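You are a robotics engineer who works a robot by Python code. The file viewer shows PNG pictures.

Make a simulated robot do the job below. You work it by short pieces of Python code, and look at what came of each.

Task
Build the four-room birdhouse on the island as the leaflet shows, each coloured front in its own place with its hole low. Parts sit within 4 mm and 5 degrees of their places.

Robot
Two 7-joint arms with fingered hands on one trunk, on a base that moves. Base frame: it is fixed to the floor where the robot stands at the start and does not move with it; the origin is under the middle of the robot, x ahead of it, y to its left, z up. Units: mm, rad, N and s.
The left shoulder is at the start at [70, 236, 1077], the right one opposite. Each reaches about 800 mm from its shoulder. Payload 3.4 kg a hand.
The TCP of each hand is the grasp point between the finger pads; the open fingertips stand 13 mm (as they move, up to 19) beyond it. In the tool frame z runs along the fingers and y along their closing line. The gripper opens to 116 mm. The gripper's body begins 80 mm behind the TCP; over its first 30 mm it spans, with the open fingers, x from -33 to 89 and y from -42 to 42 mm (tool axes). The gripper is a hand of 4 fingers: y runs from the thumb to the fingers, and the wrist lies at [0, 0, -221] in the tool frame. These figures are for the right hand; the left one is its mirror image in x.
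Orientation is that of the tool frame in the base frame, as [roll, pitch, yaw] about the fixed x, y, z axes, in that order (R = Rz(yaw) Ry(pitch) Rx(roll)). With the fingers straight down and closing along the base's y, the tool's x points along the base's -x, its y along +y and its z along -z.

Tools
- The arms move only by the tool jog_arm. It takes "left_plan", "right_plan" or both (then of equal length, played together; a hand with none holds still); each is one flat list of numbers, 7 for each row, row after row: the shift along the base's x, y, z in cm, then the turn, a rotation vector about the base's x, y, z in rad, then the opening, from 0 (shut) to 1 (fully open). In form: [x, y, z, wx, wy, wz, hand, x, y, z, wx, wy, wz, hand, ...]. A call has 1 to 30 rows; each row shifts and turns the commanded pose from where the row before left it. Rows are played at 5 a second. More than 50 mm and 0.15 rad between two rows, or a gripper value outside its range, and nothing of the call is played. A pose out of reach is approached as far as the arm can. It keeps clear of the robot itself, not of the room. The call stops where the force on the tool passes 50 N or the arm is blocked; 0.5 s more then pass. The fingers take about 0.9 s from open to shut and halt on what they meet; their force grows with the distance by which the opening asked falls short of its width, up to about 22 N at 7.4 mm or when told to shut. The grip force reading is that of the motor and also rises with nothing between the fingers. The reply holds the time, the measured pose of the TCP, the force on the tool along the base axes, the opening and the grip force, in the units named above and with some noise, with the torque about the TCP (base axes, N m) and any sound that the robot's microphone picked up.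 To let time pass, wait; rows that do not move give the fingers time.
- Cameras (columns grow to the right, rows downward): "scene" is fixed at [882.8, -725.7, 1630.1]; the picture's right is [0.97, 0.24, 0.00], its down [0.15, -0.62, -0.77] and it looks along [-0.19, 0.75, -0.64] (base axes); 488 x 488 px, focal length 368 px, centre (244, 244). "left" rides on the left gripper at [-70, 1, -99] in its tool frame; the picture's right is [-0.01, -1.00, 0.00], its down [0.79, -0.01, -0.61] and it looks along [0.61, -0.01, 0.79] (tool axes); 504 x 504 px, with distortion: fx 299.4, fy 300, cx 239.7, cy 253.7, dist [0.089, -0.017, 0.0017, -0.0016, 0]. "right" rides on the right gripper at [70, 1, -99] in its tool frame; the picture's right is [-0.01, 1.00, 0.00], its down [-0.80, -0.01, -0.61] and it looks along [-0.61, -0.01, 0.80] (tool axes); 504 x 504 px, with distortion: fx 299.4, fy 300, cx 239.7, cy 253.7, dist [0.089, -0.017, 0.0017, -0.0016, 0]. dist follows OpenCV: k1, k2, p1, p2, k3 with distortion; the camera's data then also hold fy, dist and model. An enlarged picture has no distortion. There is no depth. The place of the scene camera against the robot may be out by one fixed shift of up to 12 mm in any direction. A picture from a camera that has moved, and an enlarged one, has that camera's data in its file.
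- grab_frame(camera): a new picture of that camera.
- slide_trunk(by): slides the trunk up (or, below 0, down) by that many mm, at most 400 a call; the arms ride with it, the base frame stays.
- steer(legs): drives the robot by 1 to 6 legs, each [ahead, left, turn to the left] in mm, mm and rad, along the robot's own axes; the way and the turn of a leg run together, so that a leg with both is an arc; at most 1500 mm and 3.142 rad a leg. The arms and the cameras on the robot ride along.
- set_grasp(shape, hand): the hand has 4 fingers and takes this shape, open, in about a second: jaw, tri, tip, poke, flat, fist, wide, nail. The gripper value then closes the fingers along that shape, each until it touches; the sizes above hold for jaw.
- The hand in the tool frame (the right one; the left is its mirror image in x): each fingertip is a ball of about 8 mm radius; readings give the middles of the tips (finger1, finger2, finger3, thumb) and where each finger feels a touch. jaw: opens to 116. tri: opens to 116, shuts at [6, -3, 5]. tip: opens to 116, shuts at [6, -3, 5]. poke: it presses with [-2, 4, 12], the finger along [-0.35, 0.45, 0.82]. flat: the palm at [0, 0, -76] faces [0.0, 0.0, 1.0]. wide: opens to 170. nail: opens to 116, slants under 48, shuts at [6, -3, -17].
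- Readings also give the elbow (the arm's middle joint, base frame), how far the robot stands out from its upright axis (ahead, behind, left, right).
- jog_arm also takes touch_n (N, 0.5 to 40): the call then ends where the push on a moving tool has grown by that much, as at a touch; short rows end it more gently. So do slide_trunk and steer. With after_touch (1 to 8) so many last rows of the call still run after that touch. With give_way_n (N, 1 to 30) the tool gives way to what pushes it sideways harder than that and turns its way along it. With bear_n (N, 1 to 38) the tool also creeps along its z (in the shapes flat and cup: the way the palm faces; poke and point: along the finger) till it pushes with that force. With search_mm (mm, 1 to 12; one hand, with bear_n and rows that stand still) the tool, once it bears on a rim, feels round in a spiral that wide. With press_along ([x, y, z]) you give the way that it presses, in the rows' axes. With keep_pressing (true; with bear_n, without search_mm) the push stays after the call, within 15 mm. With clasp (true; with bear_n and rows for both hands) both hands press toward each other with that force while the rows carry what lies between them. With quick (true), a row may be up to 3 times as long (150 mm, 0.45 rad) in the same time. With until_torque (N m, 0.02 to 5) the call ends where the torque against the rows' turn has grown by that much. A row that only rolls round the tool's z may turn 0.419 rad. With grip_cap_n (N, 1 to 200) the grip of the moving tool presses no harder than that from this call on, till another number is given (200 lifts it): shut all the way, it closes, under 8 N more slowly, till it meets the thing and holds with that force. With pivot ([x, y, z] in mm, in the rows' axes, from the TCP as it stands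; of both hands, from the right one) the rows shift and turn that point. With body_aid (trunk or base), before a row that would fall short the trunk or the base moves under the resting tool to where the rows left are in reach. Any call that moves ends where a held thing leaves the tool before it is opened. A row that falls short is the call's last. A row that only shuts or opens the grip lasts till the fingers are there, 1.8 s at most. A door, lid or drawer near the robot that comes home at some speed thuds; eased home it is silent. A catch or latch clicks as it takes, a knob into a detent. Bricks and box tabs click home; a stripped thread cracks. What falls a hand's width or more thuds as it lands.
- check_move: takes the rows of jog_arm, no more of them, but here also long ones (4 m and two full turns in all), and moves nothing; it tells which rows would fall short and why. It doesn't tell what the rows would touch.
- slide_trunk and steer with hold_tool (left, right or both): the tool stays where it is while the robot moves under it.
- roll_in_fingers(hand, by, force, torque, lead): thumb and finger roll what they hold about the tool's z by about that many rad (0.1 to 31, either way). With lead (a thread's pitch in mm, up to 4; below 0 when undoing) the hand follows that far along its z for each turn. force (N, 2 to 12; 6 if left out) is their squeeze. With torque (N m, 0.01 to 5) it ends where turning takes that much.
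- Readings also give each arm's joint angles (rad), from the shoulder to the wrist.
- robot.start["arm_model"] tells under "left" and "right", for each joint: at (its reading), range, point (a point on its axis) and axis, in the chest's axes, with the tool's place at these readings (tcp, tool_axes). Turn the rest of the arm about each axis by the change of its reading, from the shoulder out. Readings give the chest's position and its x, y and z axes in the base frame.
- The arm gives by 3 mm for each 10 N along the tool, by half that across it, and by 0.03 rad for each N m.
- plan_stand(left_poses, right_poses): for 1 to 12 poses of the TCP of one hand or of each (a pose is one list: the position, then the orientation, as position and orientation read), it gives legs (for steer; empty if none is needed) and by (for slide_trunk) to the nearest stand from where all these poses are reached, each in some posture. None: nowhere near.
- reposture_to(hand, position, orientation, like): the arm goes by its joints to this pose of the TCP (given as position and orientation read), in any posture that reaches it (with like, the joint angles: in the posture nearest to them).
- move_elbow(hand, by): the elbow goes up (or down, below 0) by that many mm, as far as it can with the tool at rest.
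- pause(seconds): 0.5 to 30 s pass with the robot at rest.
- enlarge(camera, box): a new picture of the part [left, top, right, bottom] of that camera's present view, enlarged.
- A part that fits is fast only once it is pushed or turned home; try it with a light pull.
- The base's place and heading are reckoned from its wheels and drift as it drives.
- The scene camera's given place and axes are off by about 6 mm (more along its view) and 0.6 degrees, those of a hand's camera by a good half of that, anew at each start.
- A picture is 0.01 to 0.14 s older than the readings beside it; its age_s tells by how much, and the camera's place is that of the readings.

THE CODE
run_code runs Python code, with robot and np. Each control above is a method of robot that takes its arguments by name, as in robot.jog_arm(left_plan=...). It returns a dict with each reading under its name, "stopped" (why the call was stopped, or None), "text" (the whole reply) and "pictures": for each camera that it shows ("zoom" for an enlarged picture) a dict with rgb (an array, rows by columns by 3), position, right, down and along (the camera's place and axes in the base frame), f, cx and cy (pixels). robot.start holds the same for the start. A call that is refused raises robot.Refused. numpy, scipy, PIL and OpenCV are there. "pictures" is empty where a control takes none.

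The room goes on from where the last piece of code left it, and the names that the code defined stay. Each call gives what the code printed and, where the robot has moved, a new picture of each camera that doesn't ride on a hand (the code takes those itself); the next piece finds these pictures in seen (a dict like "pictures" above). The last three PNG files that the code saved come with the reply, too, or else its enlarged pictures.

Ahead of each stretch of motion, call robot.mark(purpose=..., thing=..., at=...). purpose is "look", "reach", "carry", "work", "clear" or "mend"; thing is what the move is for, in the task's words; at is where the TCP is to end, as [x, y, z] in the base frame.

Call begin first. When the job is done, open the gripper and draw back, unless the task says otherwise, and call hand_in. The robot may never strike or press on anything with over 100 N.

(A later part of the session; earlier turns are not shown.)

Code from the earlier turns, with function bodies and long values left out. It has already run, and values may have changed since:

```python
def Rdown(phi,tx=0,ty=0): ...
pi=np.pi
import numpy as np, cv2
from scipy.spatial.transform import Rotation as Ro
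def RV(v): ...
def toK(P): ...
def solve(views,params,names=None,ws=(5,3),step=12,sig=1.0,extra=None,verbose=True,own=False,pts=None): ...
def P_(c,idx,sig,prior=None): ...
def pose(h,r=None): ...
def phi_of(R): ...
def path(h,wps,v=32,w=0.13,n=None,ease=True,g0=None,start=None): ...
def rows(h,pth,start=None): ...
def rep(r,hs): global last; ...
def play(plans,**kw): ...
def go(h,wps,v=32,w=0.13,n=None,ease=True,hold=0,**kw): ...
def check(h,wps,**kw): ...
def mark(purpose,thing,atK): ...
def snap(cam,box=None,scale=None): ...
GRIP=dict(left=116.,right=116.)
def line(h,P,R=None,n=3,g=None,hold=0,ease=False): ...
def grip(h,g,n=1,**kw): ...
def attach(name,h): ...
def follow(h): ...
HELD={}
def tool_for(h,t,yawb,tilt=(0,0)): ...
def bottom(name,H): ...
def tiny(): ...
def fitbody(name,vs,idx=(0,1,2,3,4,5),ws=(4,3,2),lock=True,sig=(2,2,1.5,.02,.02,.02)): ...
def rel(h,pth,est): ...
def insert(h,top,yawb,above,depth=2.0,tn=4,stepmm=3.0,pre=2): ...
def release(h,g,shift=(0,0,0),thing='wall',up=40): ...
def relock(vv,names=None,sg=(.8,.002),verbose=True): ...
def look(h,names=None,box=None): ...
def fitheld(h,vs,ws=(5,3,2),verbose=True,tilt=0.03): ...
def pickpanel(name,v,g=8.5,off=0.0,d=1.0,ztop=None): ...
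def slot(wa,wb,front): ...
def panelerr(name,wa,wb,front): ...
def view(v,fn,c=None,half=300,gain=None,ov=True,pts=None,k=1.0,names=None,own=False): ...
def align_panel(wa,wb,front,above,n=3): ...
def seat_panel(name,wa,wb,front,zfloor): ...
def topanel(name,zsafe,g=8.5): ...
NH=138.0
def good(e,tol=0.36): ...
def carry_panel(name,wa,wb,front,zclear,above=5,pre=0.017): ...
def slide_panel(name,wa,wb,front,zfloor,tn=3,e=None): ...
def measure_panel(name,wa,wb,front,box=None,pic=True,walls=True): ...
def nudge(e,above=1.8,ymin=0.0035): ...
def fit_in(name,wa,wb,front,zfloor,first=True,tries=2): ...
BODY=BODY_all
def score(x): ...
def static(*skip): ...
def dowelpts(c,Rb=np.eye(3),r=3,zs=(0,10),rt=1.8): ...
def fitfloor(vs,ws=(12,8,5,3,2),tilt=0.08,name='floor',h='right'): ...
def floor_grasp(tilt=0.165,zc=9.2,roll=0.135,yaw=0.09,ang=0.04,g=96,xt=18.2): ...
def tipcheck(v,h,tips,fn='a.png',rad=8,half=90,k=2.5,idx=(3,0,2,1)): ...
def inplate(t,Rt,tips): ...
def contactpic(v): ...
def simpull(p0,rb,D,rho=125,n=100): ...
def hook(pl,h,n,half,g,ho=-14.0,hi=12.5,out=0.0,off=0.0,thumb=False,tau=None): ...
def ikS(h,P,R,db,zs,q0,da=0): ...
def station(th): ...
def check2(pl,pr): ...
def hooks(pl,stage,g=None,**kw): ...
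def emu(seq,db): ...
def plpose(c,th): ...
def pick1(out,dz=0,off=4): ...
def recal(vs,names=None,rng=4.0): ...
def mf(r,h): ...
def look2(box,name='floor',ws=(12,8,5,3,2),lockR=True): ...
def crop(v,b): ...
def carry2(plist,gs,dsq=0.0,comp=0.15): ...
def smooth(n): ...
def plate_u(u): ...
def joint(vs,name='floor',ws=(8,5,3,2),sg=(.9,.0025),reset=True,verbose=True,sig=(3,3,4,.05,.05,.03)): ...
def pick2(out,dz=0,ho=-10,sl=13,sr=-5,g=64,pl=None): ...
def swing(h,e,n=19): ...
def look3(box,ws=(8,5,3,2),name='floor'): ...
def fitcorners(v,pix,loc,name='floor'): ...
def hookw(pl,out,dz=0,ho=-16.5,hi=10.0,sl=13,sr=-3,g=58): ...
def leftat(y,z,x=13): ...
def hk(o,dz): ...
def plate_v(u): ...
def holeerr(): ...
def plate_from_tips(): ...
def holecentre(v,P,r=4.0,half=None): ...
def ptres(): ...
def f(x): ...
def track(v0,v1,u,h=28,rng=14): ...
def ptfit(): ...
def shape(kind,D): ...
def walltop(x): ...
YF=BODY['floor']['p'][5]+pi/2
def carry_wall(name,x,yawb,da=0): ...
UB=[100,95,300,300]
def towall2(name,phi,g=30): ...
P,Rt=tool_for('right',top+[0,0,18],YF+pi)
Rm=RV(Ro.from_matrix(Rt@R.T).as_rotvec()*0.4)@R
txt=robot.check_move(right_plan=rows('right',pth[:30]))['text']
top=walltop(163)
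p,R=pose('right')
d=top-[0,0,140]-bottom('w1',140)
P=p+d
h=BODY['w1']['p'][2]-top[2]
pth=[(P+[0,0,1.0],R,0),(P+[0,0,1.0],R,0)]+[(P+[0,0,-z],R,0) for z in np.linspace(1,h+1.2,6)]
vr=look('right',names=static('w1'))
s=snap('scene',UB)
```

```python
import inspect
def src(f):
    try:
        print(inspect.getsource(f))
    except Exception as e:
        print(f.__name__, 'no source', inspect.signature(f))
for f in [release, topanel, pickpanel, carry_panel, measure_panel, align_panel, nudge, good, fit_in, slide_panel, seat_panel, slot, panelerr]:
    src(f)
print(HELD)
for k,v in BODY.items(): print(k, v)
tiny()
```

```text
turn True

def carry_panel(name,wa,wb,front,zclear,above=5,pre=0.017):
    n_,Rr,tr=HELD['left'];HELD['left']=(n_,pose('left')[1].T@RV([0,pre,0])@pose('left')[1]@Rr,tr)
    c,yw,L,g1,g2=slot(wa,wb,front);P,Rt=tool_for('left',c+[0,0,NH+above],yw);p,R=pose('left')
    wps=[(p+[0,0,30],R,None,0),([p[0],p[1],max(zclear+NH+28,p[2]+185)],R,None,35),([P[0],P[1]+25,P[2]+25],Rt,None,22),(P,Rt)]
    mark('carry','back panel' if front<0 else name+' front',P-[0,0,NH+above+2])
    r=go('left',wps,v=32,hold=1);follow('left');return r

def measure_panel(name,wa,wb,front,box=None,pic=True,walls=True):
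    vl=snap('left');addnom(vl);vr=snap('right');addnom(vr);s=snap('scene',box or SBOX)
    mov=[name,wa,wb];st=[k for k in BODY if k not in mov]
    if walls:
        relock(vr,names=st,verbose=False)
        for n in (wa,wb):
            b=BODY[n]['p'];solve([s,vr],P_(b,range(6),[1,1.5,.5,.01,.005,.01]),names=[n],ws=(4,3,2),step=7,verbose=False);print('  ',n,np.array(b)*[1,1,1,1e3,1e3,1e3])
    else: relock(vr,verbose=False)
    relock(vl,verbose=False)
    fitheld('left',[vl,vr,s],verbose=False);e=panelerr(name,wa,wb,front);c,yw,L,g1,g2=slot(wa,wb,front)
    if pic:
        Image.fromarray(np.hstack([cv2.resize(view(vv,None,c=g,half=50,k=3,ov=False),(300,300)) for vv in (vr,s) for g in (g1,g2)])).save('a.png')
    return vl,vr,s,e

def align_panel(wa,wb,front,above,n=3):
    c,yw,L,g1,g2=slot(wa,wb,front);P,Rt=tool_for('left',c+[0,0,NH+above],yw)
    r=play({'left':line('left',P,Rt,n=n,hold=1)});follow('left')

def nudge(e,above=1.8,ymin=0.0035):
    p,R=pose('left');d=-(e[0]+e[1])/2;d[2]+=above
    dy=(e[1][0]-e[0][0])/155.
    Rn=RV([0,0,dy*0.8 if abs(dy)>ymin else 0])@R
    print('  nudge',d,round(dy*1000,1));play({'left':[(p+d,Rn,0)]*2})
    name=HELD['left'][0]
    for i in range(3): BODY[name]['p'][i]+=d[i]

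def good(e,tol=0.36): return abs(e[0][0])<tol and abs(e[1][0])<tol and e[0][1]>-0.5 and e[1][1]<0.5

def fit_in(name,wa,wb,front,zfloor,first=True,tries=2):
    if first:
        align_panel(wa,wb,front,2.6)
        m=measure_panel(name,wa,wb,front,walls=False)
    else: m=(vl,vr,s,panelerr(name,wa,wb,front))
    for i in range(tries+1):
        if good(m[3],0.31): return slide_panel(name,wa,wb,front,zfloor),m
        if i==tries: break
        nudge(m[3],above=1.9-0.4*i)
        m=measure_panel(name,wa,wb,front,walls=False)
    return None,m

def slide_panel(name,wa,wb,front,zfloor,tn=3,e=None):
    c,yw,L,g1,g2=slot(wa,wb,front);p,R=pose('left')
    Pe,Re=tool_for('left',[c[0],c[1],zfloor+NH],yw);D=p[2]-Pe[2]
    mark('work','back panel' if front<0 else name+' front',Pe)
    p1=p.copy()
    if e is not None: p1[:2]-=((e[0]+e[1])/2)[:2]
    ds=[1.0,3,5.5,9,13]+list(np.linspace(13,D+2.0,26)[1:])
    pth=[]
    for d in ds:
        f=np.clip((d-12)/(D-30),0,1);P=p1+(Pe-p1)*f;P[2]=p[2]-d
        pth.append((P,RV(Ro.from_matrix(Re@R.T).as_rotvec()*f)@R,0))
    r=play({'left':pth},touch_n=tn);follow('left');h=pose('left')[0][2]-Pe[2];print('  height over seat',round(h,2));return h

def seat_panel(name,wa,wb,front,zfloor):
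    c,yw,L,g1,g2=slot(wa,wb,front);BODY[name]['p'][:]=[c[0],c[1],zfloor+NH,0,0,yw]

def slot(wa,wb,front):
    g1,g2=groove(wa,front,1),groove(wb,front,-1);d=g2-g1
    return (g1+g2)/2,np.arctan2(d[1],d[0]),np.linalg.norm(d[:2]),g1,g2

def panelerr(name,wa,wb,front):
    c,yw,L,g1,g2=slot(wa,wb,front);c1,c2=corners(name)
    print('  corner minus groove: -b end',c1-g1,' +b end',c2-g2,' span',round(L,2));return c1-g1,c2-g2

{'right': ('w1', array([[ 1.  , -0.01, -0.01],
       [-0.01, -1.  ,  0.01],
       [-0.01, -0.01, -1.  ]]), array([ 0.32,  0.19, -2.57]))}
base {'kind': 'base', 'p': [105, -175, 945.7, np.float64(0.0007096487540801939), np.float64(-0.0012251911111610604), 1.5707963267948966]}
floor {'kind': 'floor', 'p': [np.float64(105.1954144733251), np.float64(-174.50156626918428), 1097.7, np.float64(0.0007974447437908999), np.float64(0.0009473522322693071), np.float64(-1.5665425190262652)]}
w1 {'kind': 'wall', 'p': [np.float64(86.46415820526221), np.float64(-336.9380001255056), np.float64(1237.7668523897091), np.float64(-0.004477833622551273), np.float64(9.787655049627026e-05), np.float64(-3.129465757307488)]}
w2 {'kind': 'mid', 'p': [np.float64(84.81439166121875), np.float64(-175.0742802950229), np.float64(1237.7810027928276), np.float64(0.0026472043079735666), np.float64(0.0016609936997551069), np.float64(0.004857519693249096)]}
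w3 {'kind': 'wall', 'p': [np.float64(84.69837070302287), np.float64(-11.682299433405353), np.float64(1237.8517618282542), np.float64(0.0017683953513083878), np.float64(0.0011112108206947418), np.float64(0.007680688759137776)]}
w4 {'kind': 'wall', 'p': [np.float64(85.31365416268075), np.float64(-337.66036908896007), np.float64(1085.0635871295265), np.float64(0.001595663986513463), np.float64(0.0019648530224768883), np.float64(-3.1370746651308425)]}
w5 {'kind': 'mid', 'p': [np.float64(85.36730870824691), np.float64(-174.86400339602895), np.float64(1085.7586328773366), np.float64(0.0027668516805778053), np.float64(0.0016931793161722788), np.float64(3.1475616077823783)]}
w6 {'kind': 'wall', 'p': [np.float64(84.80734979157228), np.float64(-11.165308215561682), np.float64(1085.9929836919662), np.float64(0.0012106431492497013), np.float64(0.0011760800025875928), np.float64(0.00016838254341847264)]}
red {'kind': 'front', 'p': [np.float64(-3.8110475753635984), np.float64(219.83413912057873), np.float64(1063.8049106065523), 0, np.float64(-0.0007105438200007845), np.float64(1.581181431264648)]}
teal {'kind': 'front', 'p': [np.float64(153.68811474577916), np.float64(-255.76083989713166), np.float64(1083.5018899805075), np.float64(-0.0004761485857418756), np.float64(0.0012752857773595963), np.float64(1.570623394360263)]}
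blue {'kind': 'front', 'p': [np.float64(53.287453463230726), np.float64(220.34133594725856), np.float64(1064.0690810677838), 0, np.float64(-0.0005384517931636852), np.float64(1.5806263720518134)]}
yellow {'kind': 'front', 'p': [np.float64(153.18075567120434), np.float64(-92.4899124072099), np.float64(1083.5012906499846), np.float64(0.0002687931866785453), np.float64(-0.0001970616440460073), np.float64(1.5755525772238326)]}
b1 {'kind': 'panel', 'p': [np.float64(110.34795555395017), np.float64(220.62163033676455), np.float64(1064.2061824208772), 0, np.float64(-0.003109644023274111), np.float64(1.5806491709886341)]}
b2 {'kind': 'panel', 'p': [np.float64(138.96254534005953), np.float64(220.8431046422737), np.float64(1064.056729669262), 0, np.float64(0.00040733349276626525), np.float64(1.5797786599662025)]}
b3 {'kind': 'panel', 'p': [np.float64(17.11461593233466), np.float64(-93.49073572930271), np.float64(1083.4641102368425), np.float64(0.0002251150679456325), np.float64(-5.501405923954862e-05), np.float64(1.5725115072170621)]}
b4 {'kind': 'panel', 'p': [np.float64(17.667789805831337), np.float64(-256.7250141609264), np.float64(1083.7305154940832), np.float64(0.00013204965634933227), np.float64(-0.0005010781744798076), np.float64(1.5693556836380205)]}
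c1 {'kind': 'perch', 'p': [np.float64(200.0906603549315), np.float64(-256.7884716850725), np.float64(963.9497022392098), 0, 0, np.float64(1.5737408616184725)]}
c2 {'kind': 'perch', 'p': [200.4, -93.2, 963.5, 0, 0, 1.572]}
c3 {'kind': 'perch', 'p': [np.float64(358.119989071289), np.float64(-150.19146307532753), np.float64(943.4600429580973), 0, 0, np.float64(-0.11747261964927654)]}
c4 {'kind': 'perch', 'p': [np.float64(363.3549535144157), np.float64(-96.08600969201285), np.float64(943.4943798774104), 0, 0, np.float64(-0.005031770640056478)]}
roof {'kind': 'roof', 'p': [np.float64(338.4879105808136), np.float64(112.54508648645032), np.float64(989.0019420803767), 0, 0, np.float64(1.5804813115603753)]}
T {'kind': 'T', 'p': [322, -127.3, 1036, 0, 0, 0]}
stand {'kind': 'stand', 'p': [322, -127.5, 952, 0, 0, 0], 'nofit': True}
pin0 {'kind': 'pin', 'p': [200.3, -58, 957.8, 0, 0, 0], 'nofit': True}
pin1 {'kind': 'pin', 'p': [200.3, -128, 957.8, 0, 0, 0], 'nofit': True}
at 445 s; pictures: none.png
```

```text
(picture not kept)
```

```python
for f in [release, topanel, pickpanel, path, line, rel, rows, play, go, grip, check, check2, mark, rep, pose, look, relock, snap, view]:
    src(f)
tiny()
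```

```text
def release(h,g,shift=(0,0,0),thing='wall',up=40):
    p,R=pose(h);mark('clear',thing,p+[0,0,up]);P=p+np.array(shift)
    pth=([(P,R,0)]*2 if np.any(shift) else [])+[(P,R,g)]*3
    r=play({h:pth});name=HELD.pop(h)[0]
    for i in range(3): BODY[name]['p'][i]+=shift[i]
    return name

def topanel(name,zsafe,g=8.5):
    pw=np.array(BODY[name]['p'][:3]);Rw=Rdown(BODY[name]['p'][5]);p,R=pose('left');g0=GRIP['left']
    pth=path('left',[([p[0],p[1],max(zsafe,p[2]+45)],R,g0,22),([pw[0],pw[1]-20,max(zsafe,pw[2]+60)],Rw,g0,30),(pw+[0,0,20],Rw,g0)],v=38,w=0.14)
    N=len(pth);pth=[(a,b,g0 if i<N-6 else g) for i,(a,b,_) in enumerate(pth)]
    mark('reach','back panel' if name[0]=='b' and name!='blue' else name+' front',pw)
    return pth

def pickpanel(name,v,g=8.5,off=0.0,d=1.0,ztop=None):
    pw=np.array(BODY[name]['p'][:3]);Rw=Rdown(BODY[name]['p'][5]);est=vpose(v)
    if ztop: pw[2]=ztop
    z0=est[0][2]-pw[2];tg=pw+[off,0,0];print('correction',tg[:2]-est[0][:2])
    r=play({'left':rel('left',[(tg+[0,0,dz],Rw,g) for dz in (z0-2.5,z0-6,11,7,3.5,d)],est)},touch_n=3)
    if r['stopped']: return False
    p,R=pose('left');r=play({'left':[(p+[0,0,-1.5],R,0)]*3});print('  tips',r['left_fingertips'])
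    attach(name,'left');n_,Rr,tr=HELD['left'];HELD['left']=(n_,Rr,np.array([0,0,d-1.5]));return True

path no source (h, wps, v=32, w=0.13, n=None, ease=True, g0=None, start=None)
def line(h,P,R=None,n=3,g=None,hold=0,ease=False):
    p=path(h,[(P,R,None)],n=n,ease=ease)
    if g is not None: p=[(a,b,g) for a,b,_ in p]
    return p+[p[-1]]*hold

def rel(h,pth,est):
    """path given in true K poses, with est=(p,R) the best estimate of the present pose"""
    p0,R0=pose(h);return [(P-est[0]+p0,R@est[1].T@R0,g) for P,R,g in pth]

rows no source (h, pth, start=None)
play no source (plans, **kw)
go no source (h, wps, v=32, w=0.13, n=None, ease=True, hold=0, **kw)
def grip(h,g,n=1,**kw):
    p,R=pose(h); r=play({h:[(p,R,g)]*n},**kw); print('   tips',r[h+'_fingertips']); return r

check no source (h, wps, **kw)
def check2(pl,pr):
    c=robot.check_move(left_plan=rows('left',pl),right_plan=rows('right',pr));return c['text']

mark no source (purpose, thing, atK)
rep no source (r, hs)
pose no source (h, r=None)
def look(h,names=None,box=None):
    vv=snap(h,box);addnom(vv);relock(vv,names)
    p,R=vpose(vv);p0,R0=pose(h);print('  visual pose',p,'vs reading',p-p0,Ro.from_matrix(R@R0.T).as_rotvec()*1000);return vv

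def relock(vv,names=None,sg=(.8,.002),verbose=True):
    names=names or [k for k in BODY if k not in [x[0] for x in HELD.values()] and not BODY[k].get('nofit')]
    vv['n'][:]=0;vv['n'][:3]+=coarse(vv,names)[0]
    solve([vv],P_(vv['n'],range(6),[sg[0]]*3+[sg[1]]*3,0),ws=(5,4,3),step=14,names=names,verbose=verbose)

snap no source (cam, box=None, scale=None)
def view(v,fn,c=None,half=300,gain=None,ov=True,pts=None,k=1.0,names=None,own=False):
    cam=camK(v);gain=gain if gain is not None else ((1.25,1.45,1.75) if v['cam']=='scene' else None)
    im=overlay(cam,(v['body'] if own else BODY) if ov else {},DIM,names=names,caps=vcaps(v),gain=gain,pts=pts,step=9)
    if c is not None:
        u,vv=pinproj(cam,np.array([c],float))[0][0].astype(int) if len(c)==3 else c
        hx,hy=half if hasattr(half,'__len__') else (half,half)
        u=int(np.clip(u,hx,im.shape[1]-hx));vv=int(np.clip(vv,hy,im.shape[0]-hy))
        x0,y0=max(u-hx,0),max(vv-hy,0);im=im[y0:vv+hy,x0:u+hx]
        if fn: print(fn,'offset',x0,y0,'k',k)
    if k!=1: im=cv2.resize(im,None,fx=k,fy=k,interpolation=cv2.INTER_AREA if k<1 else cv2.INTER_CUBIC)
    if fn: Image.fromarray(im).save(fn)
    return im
at 445 s; pictures: none.png
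```

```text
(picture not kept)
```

```python
release('right',30,shift=(-0.4,-0.6,0),thing='side wall')
print(last['right_touch'] if 'right_touch' in last else last.keys())
vr=look('right');s=snap('scene',UB)
b=BODY['w1']['p'];solve([s,vr],P_(b,range(6),[1,1.5,.5,.01,.005,.01]),names=['w1'],ws=(4,3,2),step=7,verbose=False);print(np.array(b)*[1,1,1,1e3,1e3,1e3])
p,R=pose('right');print(p,phi_of(R), last['right_joints'] if 'right_joints' in last else '')
for tg in ([70,-481,1400],[70,-481,1370],[60,-470,1340]):
    pth=path('right',[(p+[0,0,45],R,30,20),(np.array(tg),Rdown(1.5*pi),116)],v=35)
    print(tg,len(pth),robot.check_move(right_plan=rows('right',pth))['text'])
view(s,'a.png');view(vr,'b.png')
```

```text
t 446.5 stopped: None
 right K=[  85.9 -337.  1233.8] phi=-3.1374 tilt=[ 7.6 -4. ] F=[-1.  -0.5  0.1] T=[0.   0.   0.01] w=32.1 g=0.2 q=[ 1.84  1.   -1.76  2.22  1.71 -1.51 -0.36]
   ["right joints allow a turn about the tool's z of: [3.316, -2.618]", 'right_mean force=[0.47, -0.21, 1.07]']
dict_keys(['stopped', 'text', 'clock', 'left_position', 'left_orientation', 'left_force', 'left_mean force', 'left_wrist_torque', 'left_gripper_width', 'left_grip_force', 'left_shape', 'left_fingertips', 'left_joint angles', 'left_elbow', 'right_position', 'right_orientation', 'right_force', 'right_mean force', 'right_wrist_torque', 'right_gripper_width', 'right_grip_force', 'right_shape', 'right_fingertips', 'right_joint angles', 'right_elbow', "right joints allow a turn about the tool's z of", 'trunk travel left (down, up)', 'robot x, y, heading', 'stands out', 'chest position', 'chest axes', 'stops so far', 'pictures'])
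  right n 135 med 0.12 in1px 0.98
  visual pose [  85.85 -337.78 1234.07] vs reading [-0.04 -0.78  0.27] [-1.68 -1.86 -0.27]
[   86.17  -337.54  1237.52     1.21    -0.96 -3129.45]
[  85.89 -337.01 1233.8 ] -3.1373515794497817 
[70, -481, 1400] 16 every row is in reach
right fingertips at the last pose, as now bent (base frame): [[541.0, -350.0, 1398.0], [545.0, -312.0, 1399.0], [590.0, -317.0, 1398.0], [586.0, -354.0, 1398.0]]
[70, -481, 1370] 16 every row is in reach
right fingertips at the last pose, as now bent (base frame): [[540.0, -350.0, 1367.0], [545.0, -312.0, 1369.0], [590.0, -317.0, 1367.0], [586.0, -354.0, 1368.0]]
[60, -470, 1340] 16 every row is in reach
right fingertips at the last pose, as now bent (base frame): [[532.0, -337.0, 1337.0], [536.0, -300.0, 1338.0], [582.0, -305.0, 1337.0], [578.0, -341.0, 1338.0]]
at 447 s; pictures: scene, a.png, b.png
```

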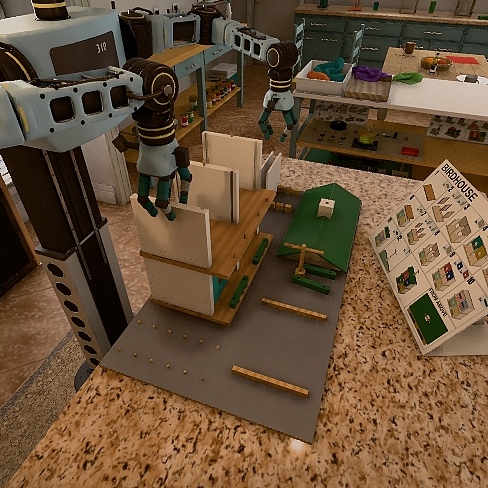

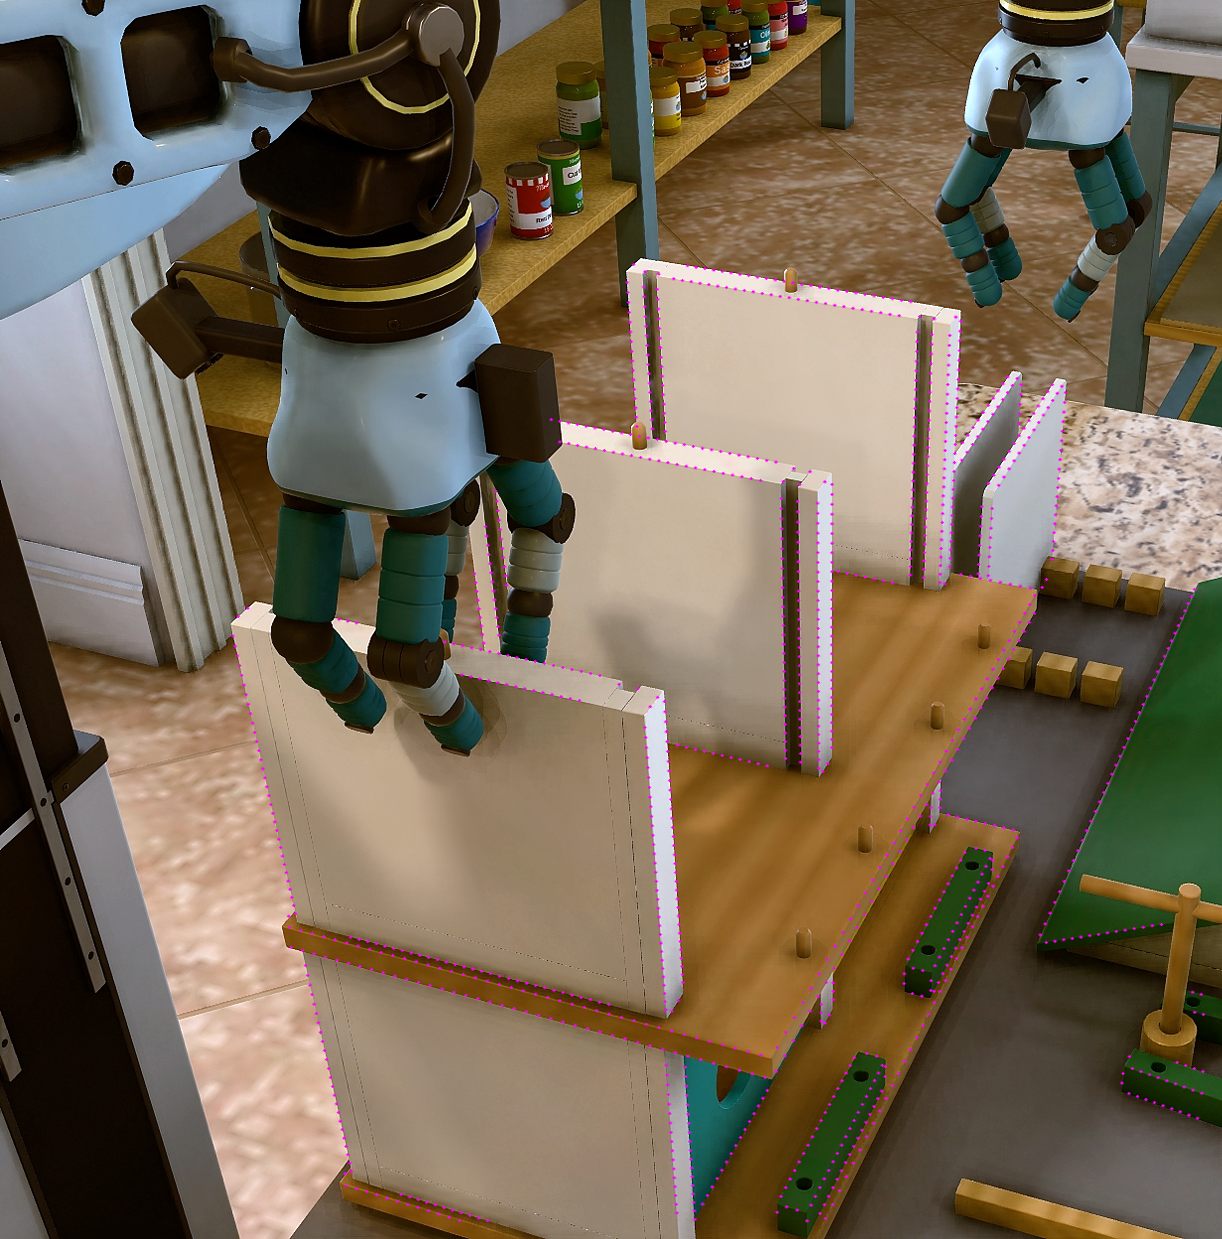

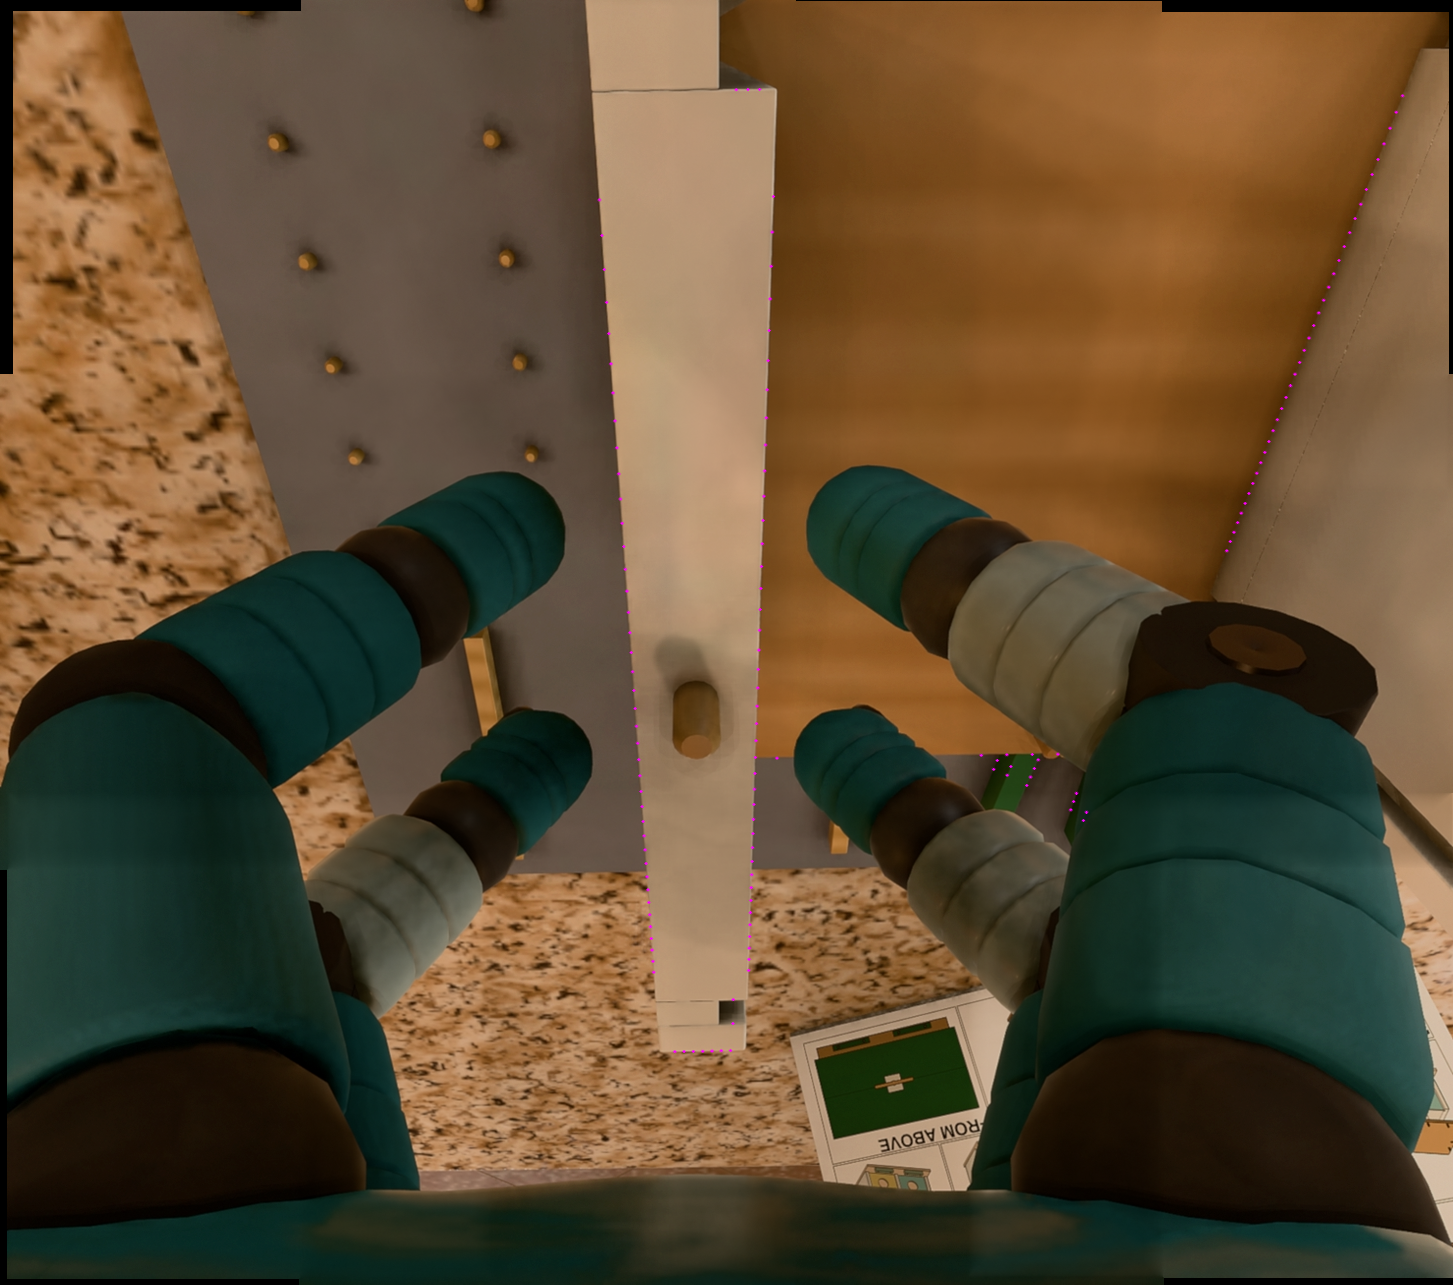

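```python
p,R=pose('right')
pr=path('right',[(p+[0,0,48],R,30,18),(np.array([70,-481,1400.]),Rdown(1.5*pi),116)],v=35)
pw=np.array(BODY['b2']['p'][:3]);Rw=Rdown(BODY['b2']['p'][5]);pL,RL=pose('left')
pl=path('left',[(pw+[0,0,20],Rw,8.5)],n=len(pr)-4)
pl=[pl[0]]*0+[(pL,RL,GRIP['left'])]*4+pl
print(check2(pl,pr))
for a in pr[:7]: print(np.round(a[0],1),round(phi_of(a[1]),2),round(a[2],1))
mark('reach','back panel',pw)
r=play({'left':pl,'right':pr})
vl=look('left');vr=look('right')
view(vl,'a.png',k=.7);view(vr,'b.png',k=.7)
```

```text
every row is in reach
left fingertips at the last pose, as now bent (base frame): [[727.0, 339.0, 1081.0], [730.0, 377.0, 1081.0], [685.0, 382.0, 1081.0], [681.0, 344.0, 1081.0]]
right fingertips at the last pose, as now bent (base frame): [[541.0, -349.0, 1397.0], [545.0, -311.0, 1398.0], [591.0, -316.0, 1397.0], [587.0, -353.0, 1398.0]]
[  85.9 -337.  1243.8] -3.14 30.0
[  85.9 -337.1 1267.3] -3.14 30.0
[  85.  -344.8 1287. ] -3.06 34.1
[  83.9 -355.3 1296.8] -2.94 40.9
[  82.6 -366.7 1306.2] -2.81 47.7
[  81.3 -378.2 1315.6] -2.69 54.6
[  80.1 -389.6 1325. ] -2.57 61.4
t 451.1 stopped: None
 left K=[ 138.9  221.4 1084.6] phi=1.5818 tilt=[1.  3.6] F=[ 0.7 -1.7  0.1] T=[-0.02 -0.05  0.  ] w=8.7 g=0.0 q=[ 1.31  1.32 -1.64  1.78  1.44 -1.27  0.49]
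 right K=[  73.2 -481.5 1400.6] phi=-1.5732 tilt=[10.   2.6] F=[0.2 0.8 0.4] T=[-0.01  0.03  0.01] w=114.8 g=0.1 q=[ 2.15  1.31 -1.55  2.01  1.99 -2.02 -2.33]
   ["left joints allow a turn about the tool's z of: [3.491, -2.443]", "right joints allow a turn about the tool's z of: [5.411, -0.524]"]
  left n 226 med 0.51 in1px 0.79
  visual pose [ 138.32  221.9  1084.34] vs reading [-0.63  0.52 -0.26] [0.38 1.55 1.58]
  right n 533 med 0.28 in1px 0.95
  visual pose [  70.72 -482.05 1400.85] vs reading [-2.43 -0.57  0.25] [-0.89 -1.21 -2.46]
at 451 s; pictures: scene, a.png, b.png
```

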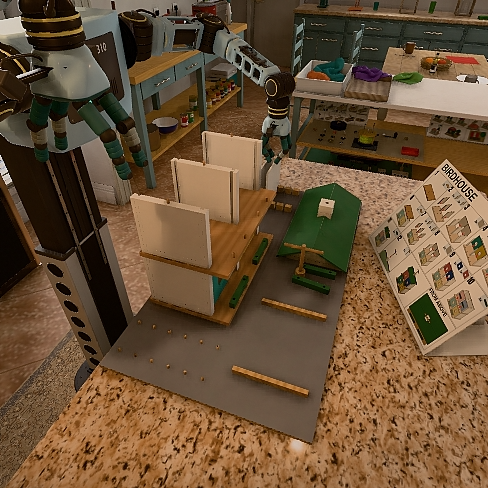

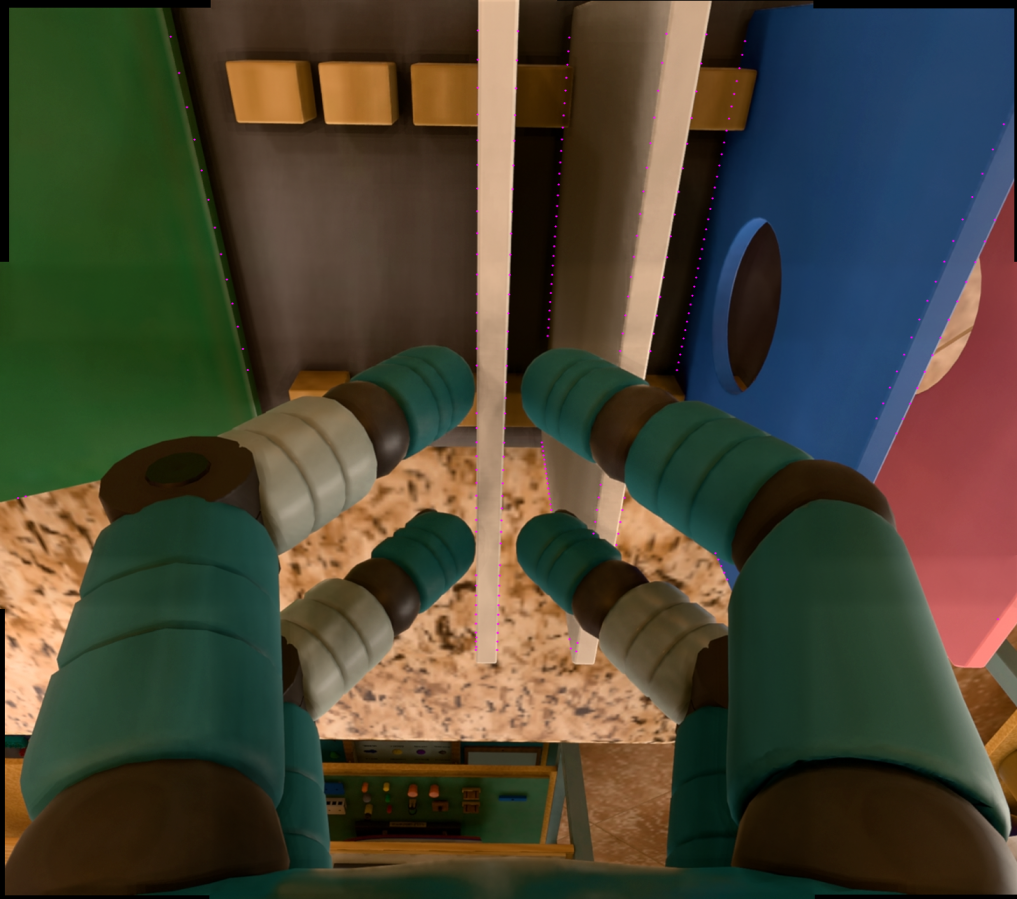

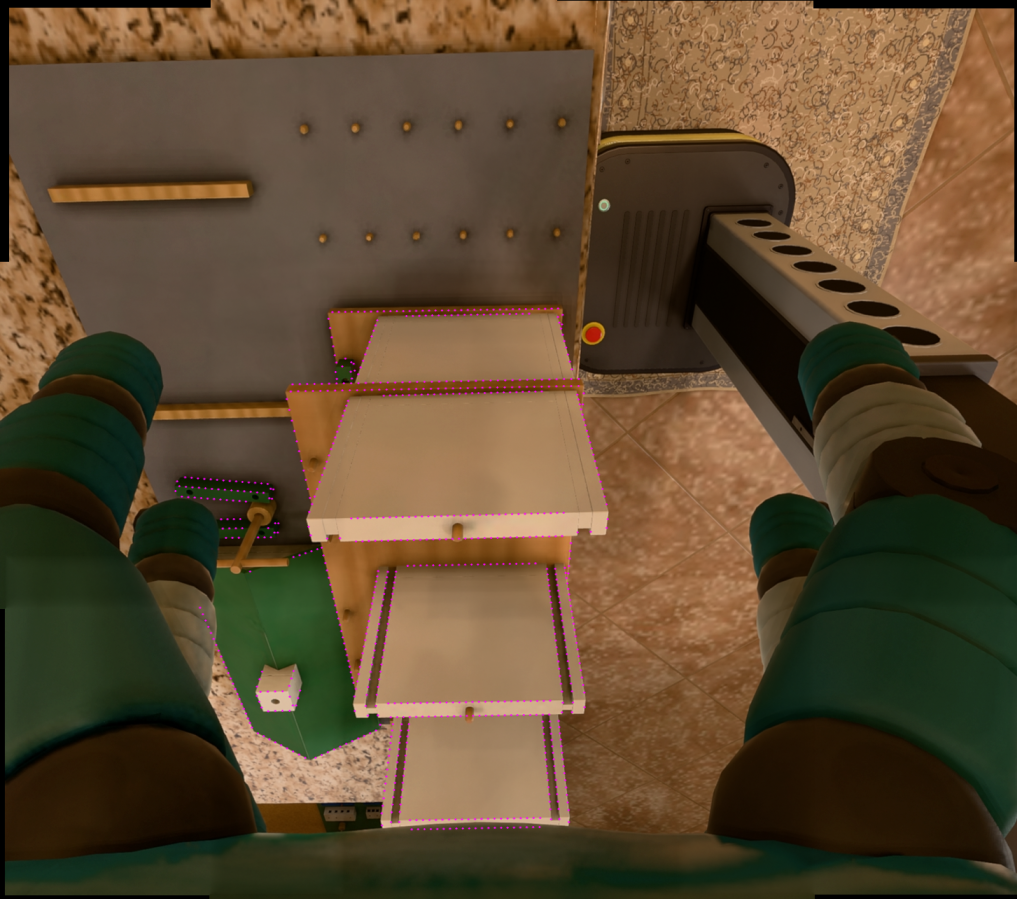

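```python
SBOX=[115,110,285,280]
s=snap('scene',SBOX)
for n in ('w1','w2','w3'):
    b=BODY[n]['p'];solve([s,vr],P_(b,range(6),[1,1.5,.5,.01,.005,.01]),names=[n],ws=(4,3,2),step=7,verbose=False);print('  ',n,np.array(b)*[1,1,1,1e3,1e3,1e3])
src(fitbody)
for wa,wb in (('w1','w2'),('w2','w3')):
    for fr in (-1,1): print(wa,wb,fr,slot(wa,wb,fr))
print([ (j['range']) for j in robot.start['arm_model']['left']['joints']] if 'joints' in robot.start['arm_model']['left'] else robot.start['arm_model']['left'])
p,R=pose('left')
for tg in ([17,-256,1383],[17,-93,1383]):
    pth=path('left',[([p[0],p[1],1250+NH+28],R,None,35),([tg[0],tg[1]+25,tg[2]+25],R,None,22),(np.array(tg,float),R)],v=50)
    print(len(pth),robot.check_move(left_plan=rows('left',pth))['text'])
view(s,'a.png',k=.7)
```

```text
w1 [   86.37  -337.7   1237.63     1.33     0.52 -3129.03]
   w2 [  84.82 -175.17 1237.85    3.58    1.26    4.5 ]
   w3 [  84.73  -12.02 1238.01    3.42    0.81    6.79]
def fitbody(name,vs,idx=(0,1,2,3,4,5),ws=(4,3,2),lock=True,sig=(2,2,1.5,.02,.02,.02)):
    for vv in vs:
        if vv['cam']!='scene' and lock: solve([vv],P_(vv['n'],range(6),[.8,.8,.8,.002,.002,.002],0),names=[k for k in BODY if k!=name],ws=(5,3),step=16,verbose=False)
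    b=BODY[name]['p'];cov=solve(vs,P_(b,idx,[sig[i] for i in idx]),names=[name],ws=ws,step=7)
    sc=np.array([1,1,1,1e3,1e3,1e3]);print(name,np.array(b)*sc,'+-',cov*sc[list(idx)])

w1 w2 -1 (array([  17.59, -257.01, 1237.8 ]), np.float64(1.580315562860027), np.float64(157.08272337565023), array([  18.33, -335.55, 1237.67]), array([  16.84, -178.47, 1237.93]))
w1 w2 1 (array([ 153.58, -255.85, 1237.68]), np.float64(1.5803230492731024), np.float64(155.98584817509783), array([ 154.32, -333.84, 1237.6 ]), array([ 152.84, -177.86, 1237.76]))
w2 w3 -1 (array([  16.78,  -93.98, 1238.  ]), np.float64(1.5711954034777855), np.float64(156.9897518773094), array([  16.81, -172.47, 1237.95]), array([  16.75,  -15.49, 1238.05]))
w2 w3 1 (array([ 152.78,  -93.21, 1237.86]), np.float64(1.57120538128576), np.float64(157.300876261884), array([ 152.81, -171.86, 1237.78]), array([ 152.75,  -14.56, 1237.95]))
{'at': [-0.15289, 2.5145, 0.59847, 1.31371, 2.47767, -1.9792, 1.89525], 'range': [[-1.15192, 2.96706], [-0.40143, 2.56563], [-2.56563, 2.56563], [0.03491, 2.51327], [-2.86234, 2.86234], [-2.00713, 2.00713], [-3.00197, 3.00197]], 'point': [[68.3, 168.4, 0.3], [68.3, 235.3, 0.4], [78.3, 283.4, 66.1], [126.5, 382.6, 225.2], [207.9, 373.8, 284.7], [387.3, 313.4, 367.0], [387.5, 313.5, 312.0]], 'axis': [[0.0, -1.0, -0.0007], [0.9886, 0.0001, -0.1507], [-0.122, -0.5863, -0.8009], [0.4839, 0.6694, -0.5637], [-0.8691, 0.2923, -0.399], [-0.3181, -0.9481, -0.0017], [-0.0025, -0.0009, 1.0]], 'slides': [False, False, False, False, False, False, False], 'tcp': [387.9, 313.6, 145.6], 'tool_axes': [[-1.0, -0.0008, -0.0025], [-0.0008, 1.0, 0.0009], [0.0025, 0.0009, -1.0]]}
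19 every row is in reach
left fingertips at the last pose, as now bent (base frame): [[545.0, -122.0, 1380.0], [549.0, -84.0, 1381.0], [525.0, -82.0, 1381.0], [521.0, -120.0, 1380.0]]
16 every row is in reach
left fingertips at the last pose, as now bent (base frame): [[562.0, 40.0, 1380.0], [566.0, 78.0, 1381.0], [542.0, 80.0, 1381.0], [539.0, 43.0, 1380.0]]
at 451 s; pictures: scene, a.png
```

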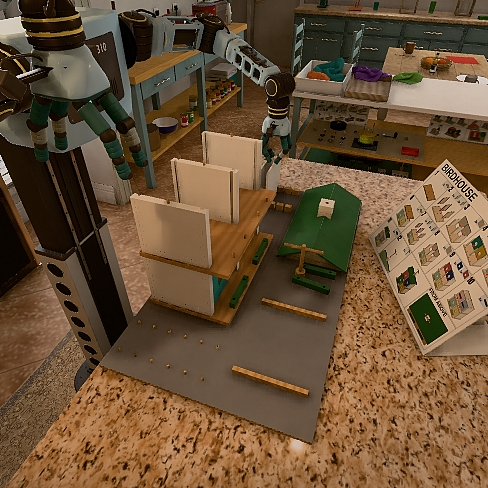

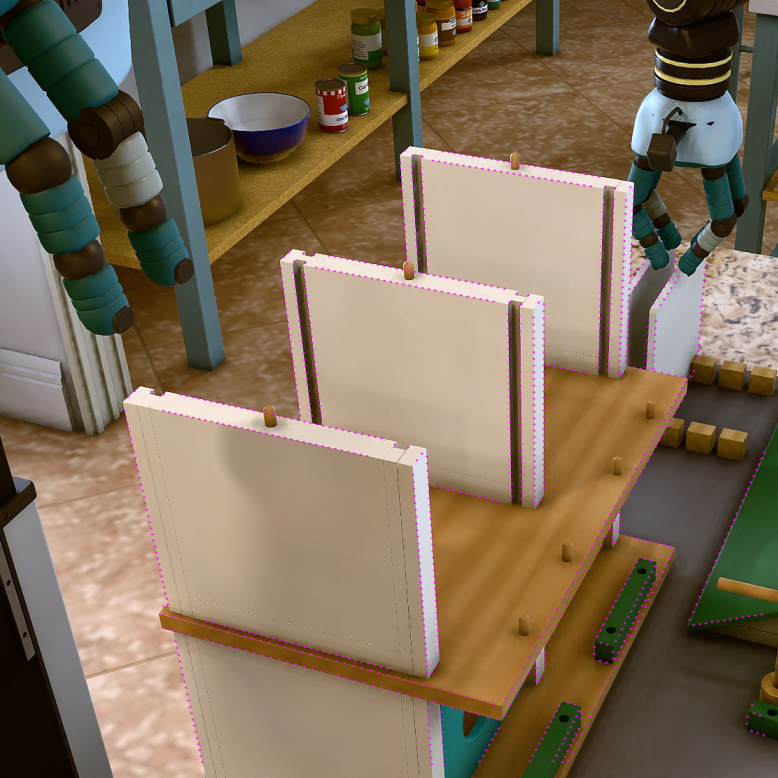

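```python
fitbody('b2',[vl],idx=(0,1,4,5),lock=False)
mark('reach','back panel',BODY['b2']['p'][:3])
print(pickpanel('b2',vl))
print(last.get('left_touch'))
tiny()
```

```text
left n 85 med 0.3 in1px 1.0
b2 [ 138.95  220.8  1064.06    0.    -11.21 1579.07] +- [0.04 2.   5.68 0.84]
correction [ 0.63 -1.1 ]
t 452.8 stopped: None
 left K=[ 139.8  221.5 1065.7] phi=1.5718 tilt=[ 2.  -3.6] F=[-0.5 -0.3  0.6] T=[-0.    0.02  0.04] w=8.7 g=0.0 q=[ 1.28  1.3  -1.66  1.76  1.41 -1.22  0.49]
   ["left joints allow a turn about the tool's z of: [3.491, -2.443]"]
t 453.8 stopped: None
 left K=[ 139.3  219.9 1063.4] phi=1.5708 tilt=[ 4.  -3.6] F=[-0.2 -0.5  0.6] T=[ 0.03 -0.04 -0.03] w=2.7 g=22.3 q=[ 1.28  1.3  -1.66  1.76  1.41 -1.22  0.49]
   ["left joints allow a turn about the tool's z of: [3.491, -2.443]", 'left_mean force=[-0.17, -0.19, 0.59]', 'left_touch=[[-19.3, 3.1, 4.7], [20.1, 2.6, 3.7], [19.3, -2.8, 3.6], [-19.3, -2.0, 4.1]]']
  tips [[-19.2, 7.6, 4.7], [19.0, 7.7, 4.0], [18.9, -7.4, 4.5], [-18.2, -6.7, 4.0]]
True
[[-19.3, 3.1, 4.7], [20.1, 2.6, 3.7], [19.3, -2.8, 3.6], [-19.3, -2.0, 4.1]]
at 454 s; pictures: scene, none.png
```

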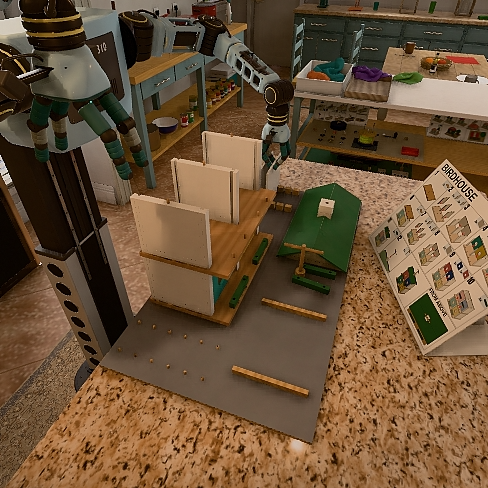

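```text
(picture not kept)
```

```python
BODY['b2']['p'][4]=0.0
attach('b2','left');n_,Rr,tr=HELD['left'];HELD['left']=(n_,Rr,np.array([0,0,-0.5]))
r=carry_panel('b2','w1','w2',-1,1250)
vl,vr,s,e=measure_panel('b2','w1','w2',-1,walls=False)
print(np.array(BODY['b2']['p'])*[1,1,1,1e3,1e3,1e3]);view(vr,'b.png',k=.7);view(s,'c.png',k=.7)
```

```text
t 460.2 stopped: None
 left K=[  18.6 -256.5 1380.5] phi=1.5778 tilt=[  3.1 -18.6] F=[-0.3 -0.  -0.8] T=[ 0.   -0.01  0.03] w=2.5 g=22.2 q=[ 2.19  0.02 -1.54  1.63  2.17 -1.57  1.62]
   ["left joints allow a turn about the tool's z of: [4.712, -1.745]", 'left_touch=[[-19.2, 3.3, 4.4], [18.9, 4.0, 2.8], [18.5, -1.9, 4.2], [-18.3, -1.4, 4.5]]']
b2 pose [  18.29 -257.05 1380.9    -5.38    7.11 1579.91] change [-0.27 -0.55 -0.1  -4.36  5.11 -6.1 ] +- [0.04 0.3  0.2  2.88 0.93 0.6 ]
  corner minus groove: -b end [-0.32 -0.04  5.65]  +b end [-0.24 -1.51  4.57]  span 157.08
[  18.29 -257.05 1380.9    -5.38    7.11 1579.91]
at 460 s; pictures: scene, a.png, b.png, c.png
```

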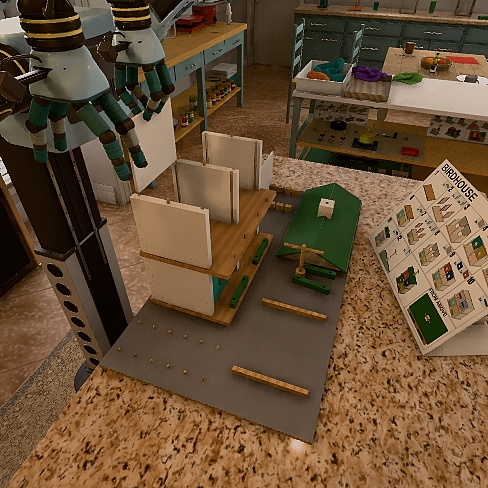

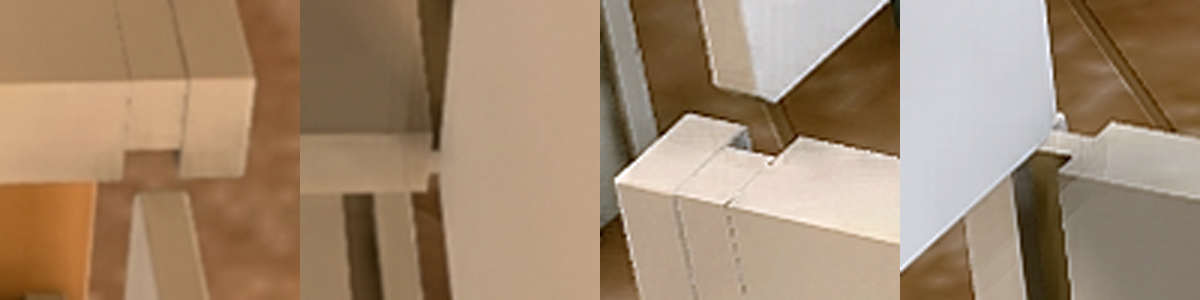

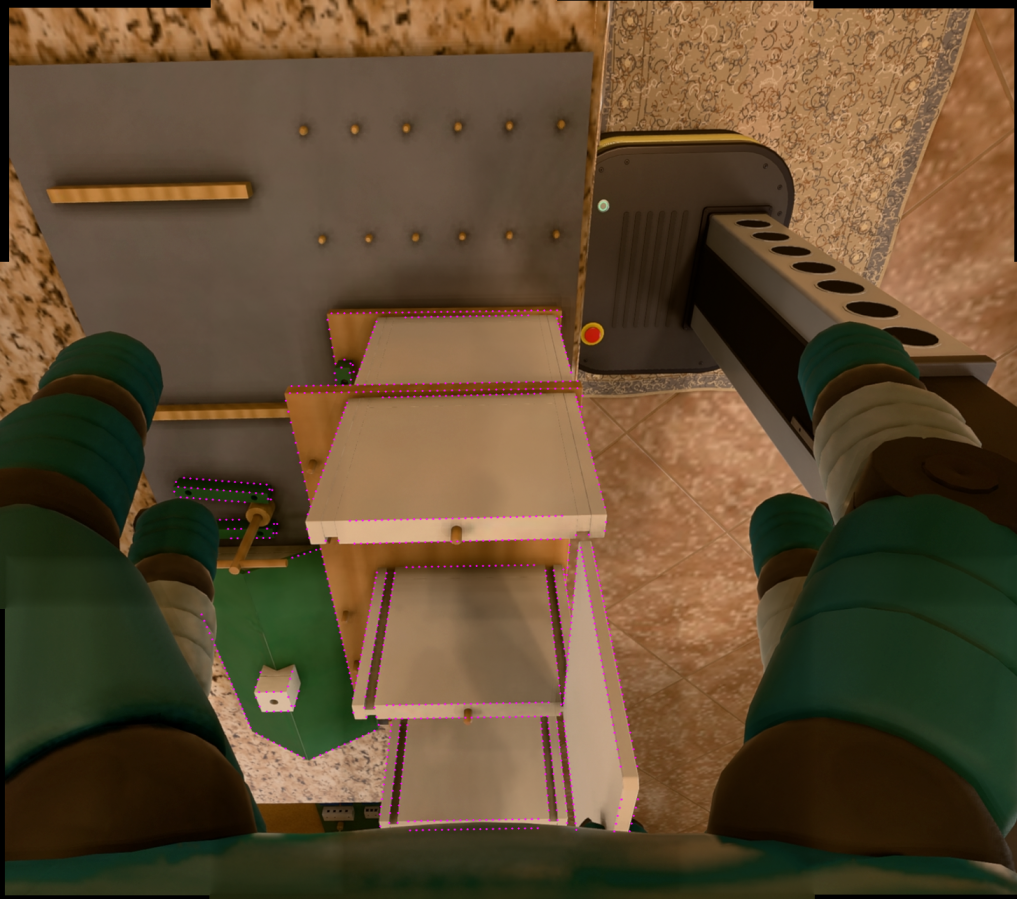

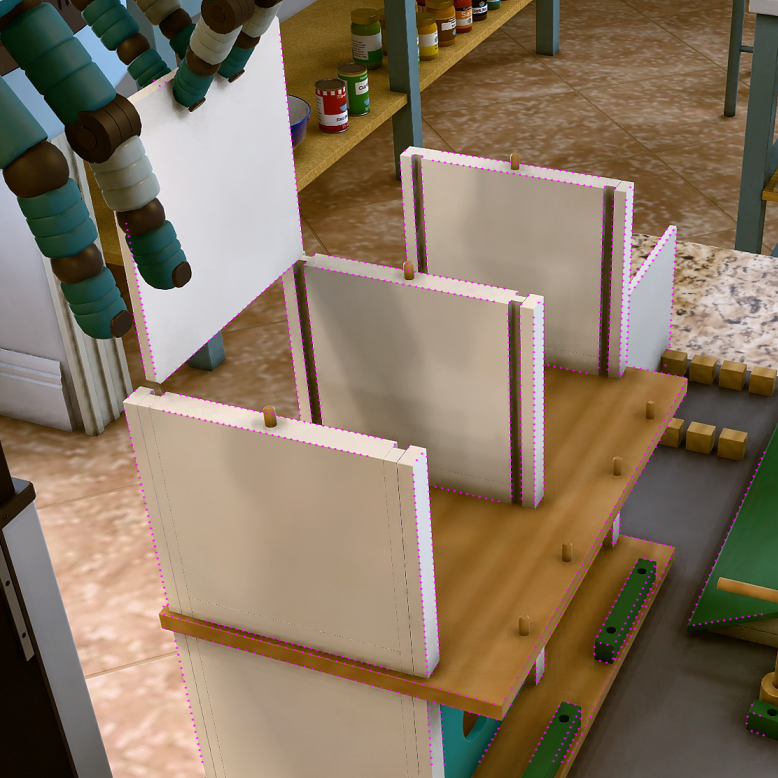

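```python
ZF=1097.7
mark('work','back panel',[17.6,-257,ZF+NH])
h,(vl,vr,s,e)=fit_in('b2','w1','w2',-1,ZF)
print(h)
```

```text
t 461.9 stopped: None
 left K=[  17.8 -257.  1378.4] phi=1.5788 tilt=[  4.2 -24.6] F=[ 0.5  0.3 -1. ] T=[ 0.01  0.   -0.03] w=2.5 g=22.4 q=[ 2.19  0.02 -1.55  1.64  2.16 -1.56  1.62]
   ["left joints allow a turn about the tool's z of: [4.712, -1.745]", 'left_touch=[[-18.8, 4.5, 4.3], [19.4, 3.7, 3.5], [19.3, -1.5, 4.3], [-19.2, -1.8, 3.7]]']
b2 pose [  18.22 -257.1  1378.29   -1.49    1.18 1579.27] change [ 0.69  0.43 -0.51  2.84  0.07 -1.61] +- [0.04 0.29 0.19 2.76 0.91 0.57]
  corner minus groove: -b end [0.38 0.44 2.74]  +b end [ 0.56 -1.03  2.25]  span 157.08
  nudge [-0.47  0.29 -0.59] 1.1
t 462.6 stopped: None
 left K=[  18.  -256.5 1376.7] phi=1.5788 tilt=[  4.2 -24.6] F=[ 0.3 -0.5 -0.8] T=[ 0.   -0.01 -0.02] w=2.5 g=21.9 q=[ 2.19  0.02 -1.55  1.65  2.16 -1.56  1.63]
   ["left joints allow a turn about the tool's z of: [4.712, -1.745]", 'left_touch=[[-18.8, 3.1, 3.9], [18.9, 3.7, 2.9], [19.2, -2.3, 3.5], [-19.0, -1.9, 3.6]]']
b2 pose [  17.75 -255.94 1377.64   -0.62    2.17 1579.18] change [ 0.    0.87 -0.06  0.88  1.   -0.09] +- [0.04 0.29 0.18 2.75 0.9  0.59]
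  corner minus groove: -b end [-0.23  1.73  2.02]  +b end [-0.04  0.26  1.67]  span 157.08
t 464.0 stopped: stopped in row 4 (left hand): the force on the tool changed by as much as was asked; the commanded pose now lies on the row's line, as far along as the tool got
 left K=[  18.8 -256.7 1374.4] phi=1.5758 tilt=[  7.1 -24.6] F=[-0.2  0.1  0.1] T=[ 0.03  0.01 -0.04] w=2.6 g=22.4 q=[ 2.18  0.02 -1.55  1.65  2.16 -1.56  1.63]
   ["left joints allow a turn about the tool's z of: [4.712, -1.745]", 'left_touch=[[-18.7, 4.0, 4.5], [18.7, 4.2, 3.0], [18.3, -2.2, 3.9], [-19.1, -1.8, 3.9]]']
  height over seat 139.64
139.63966036394504
at 464 s; pictures: scene, a.png
```

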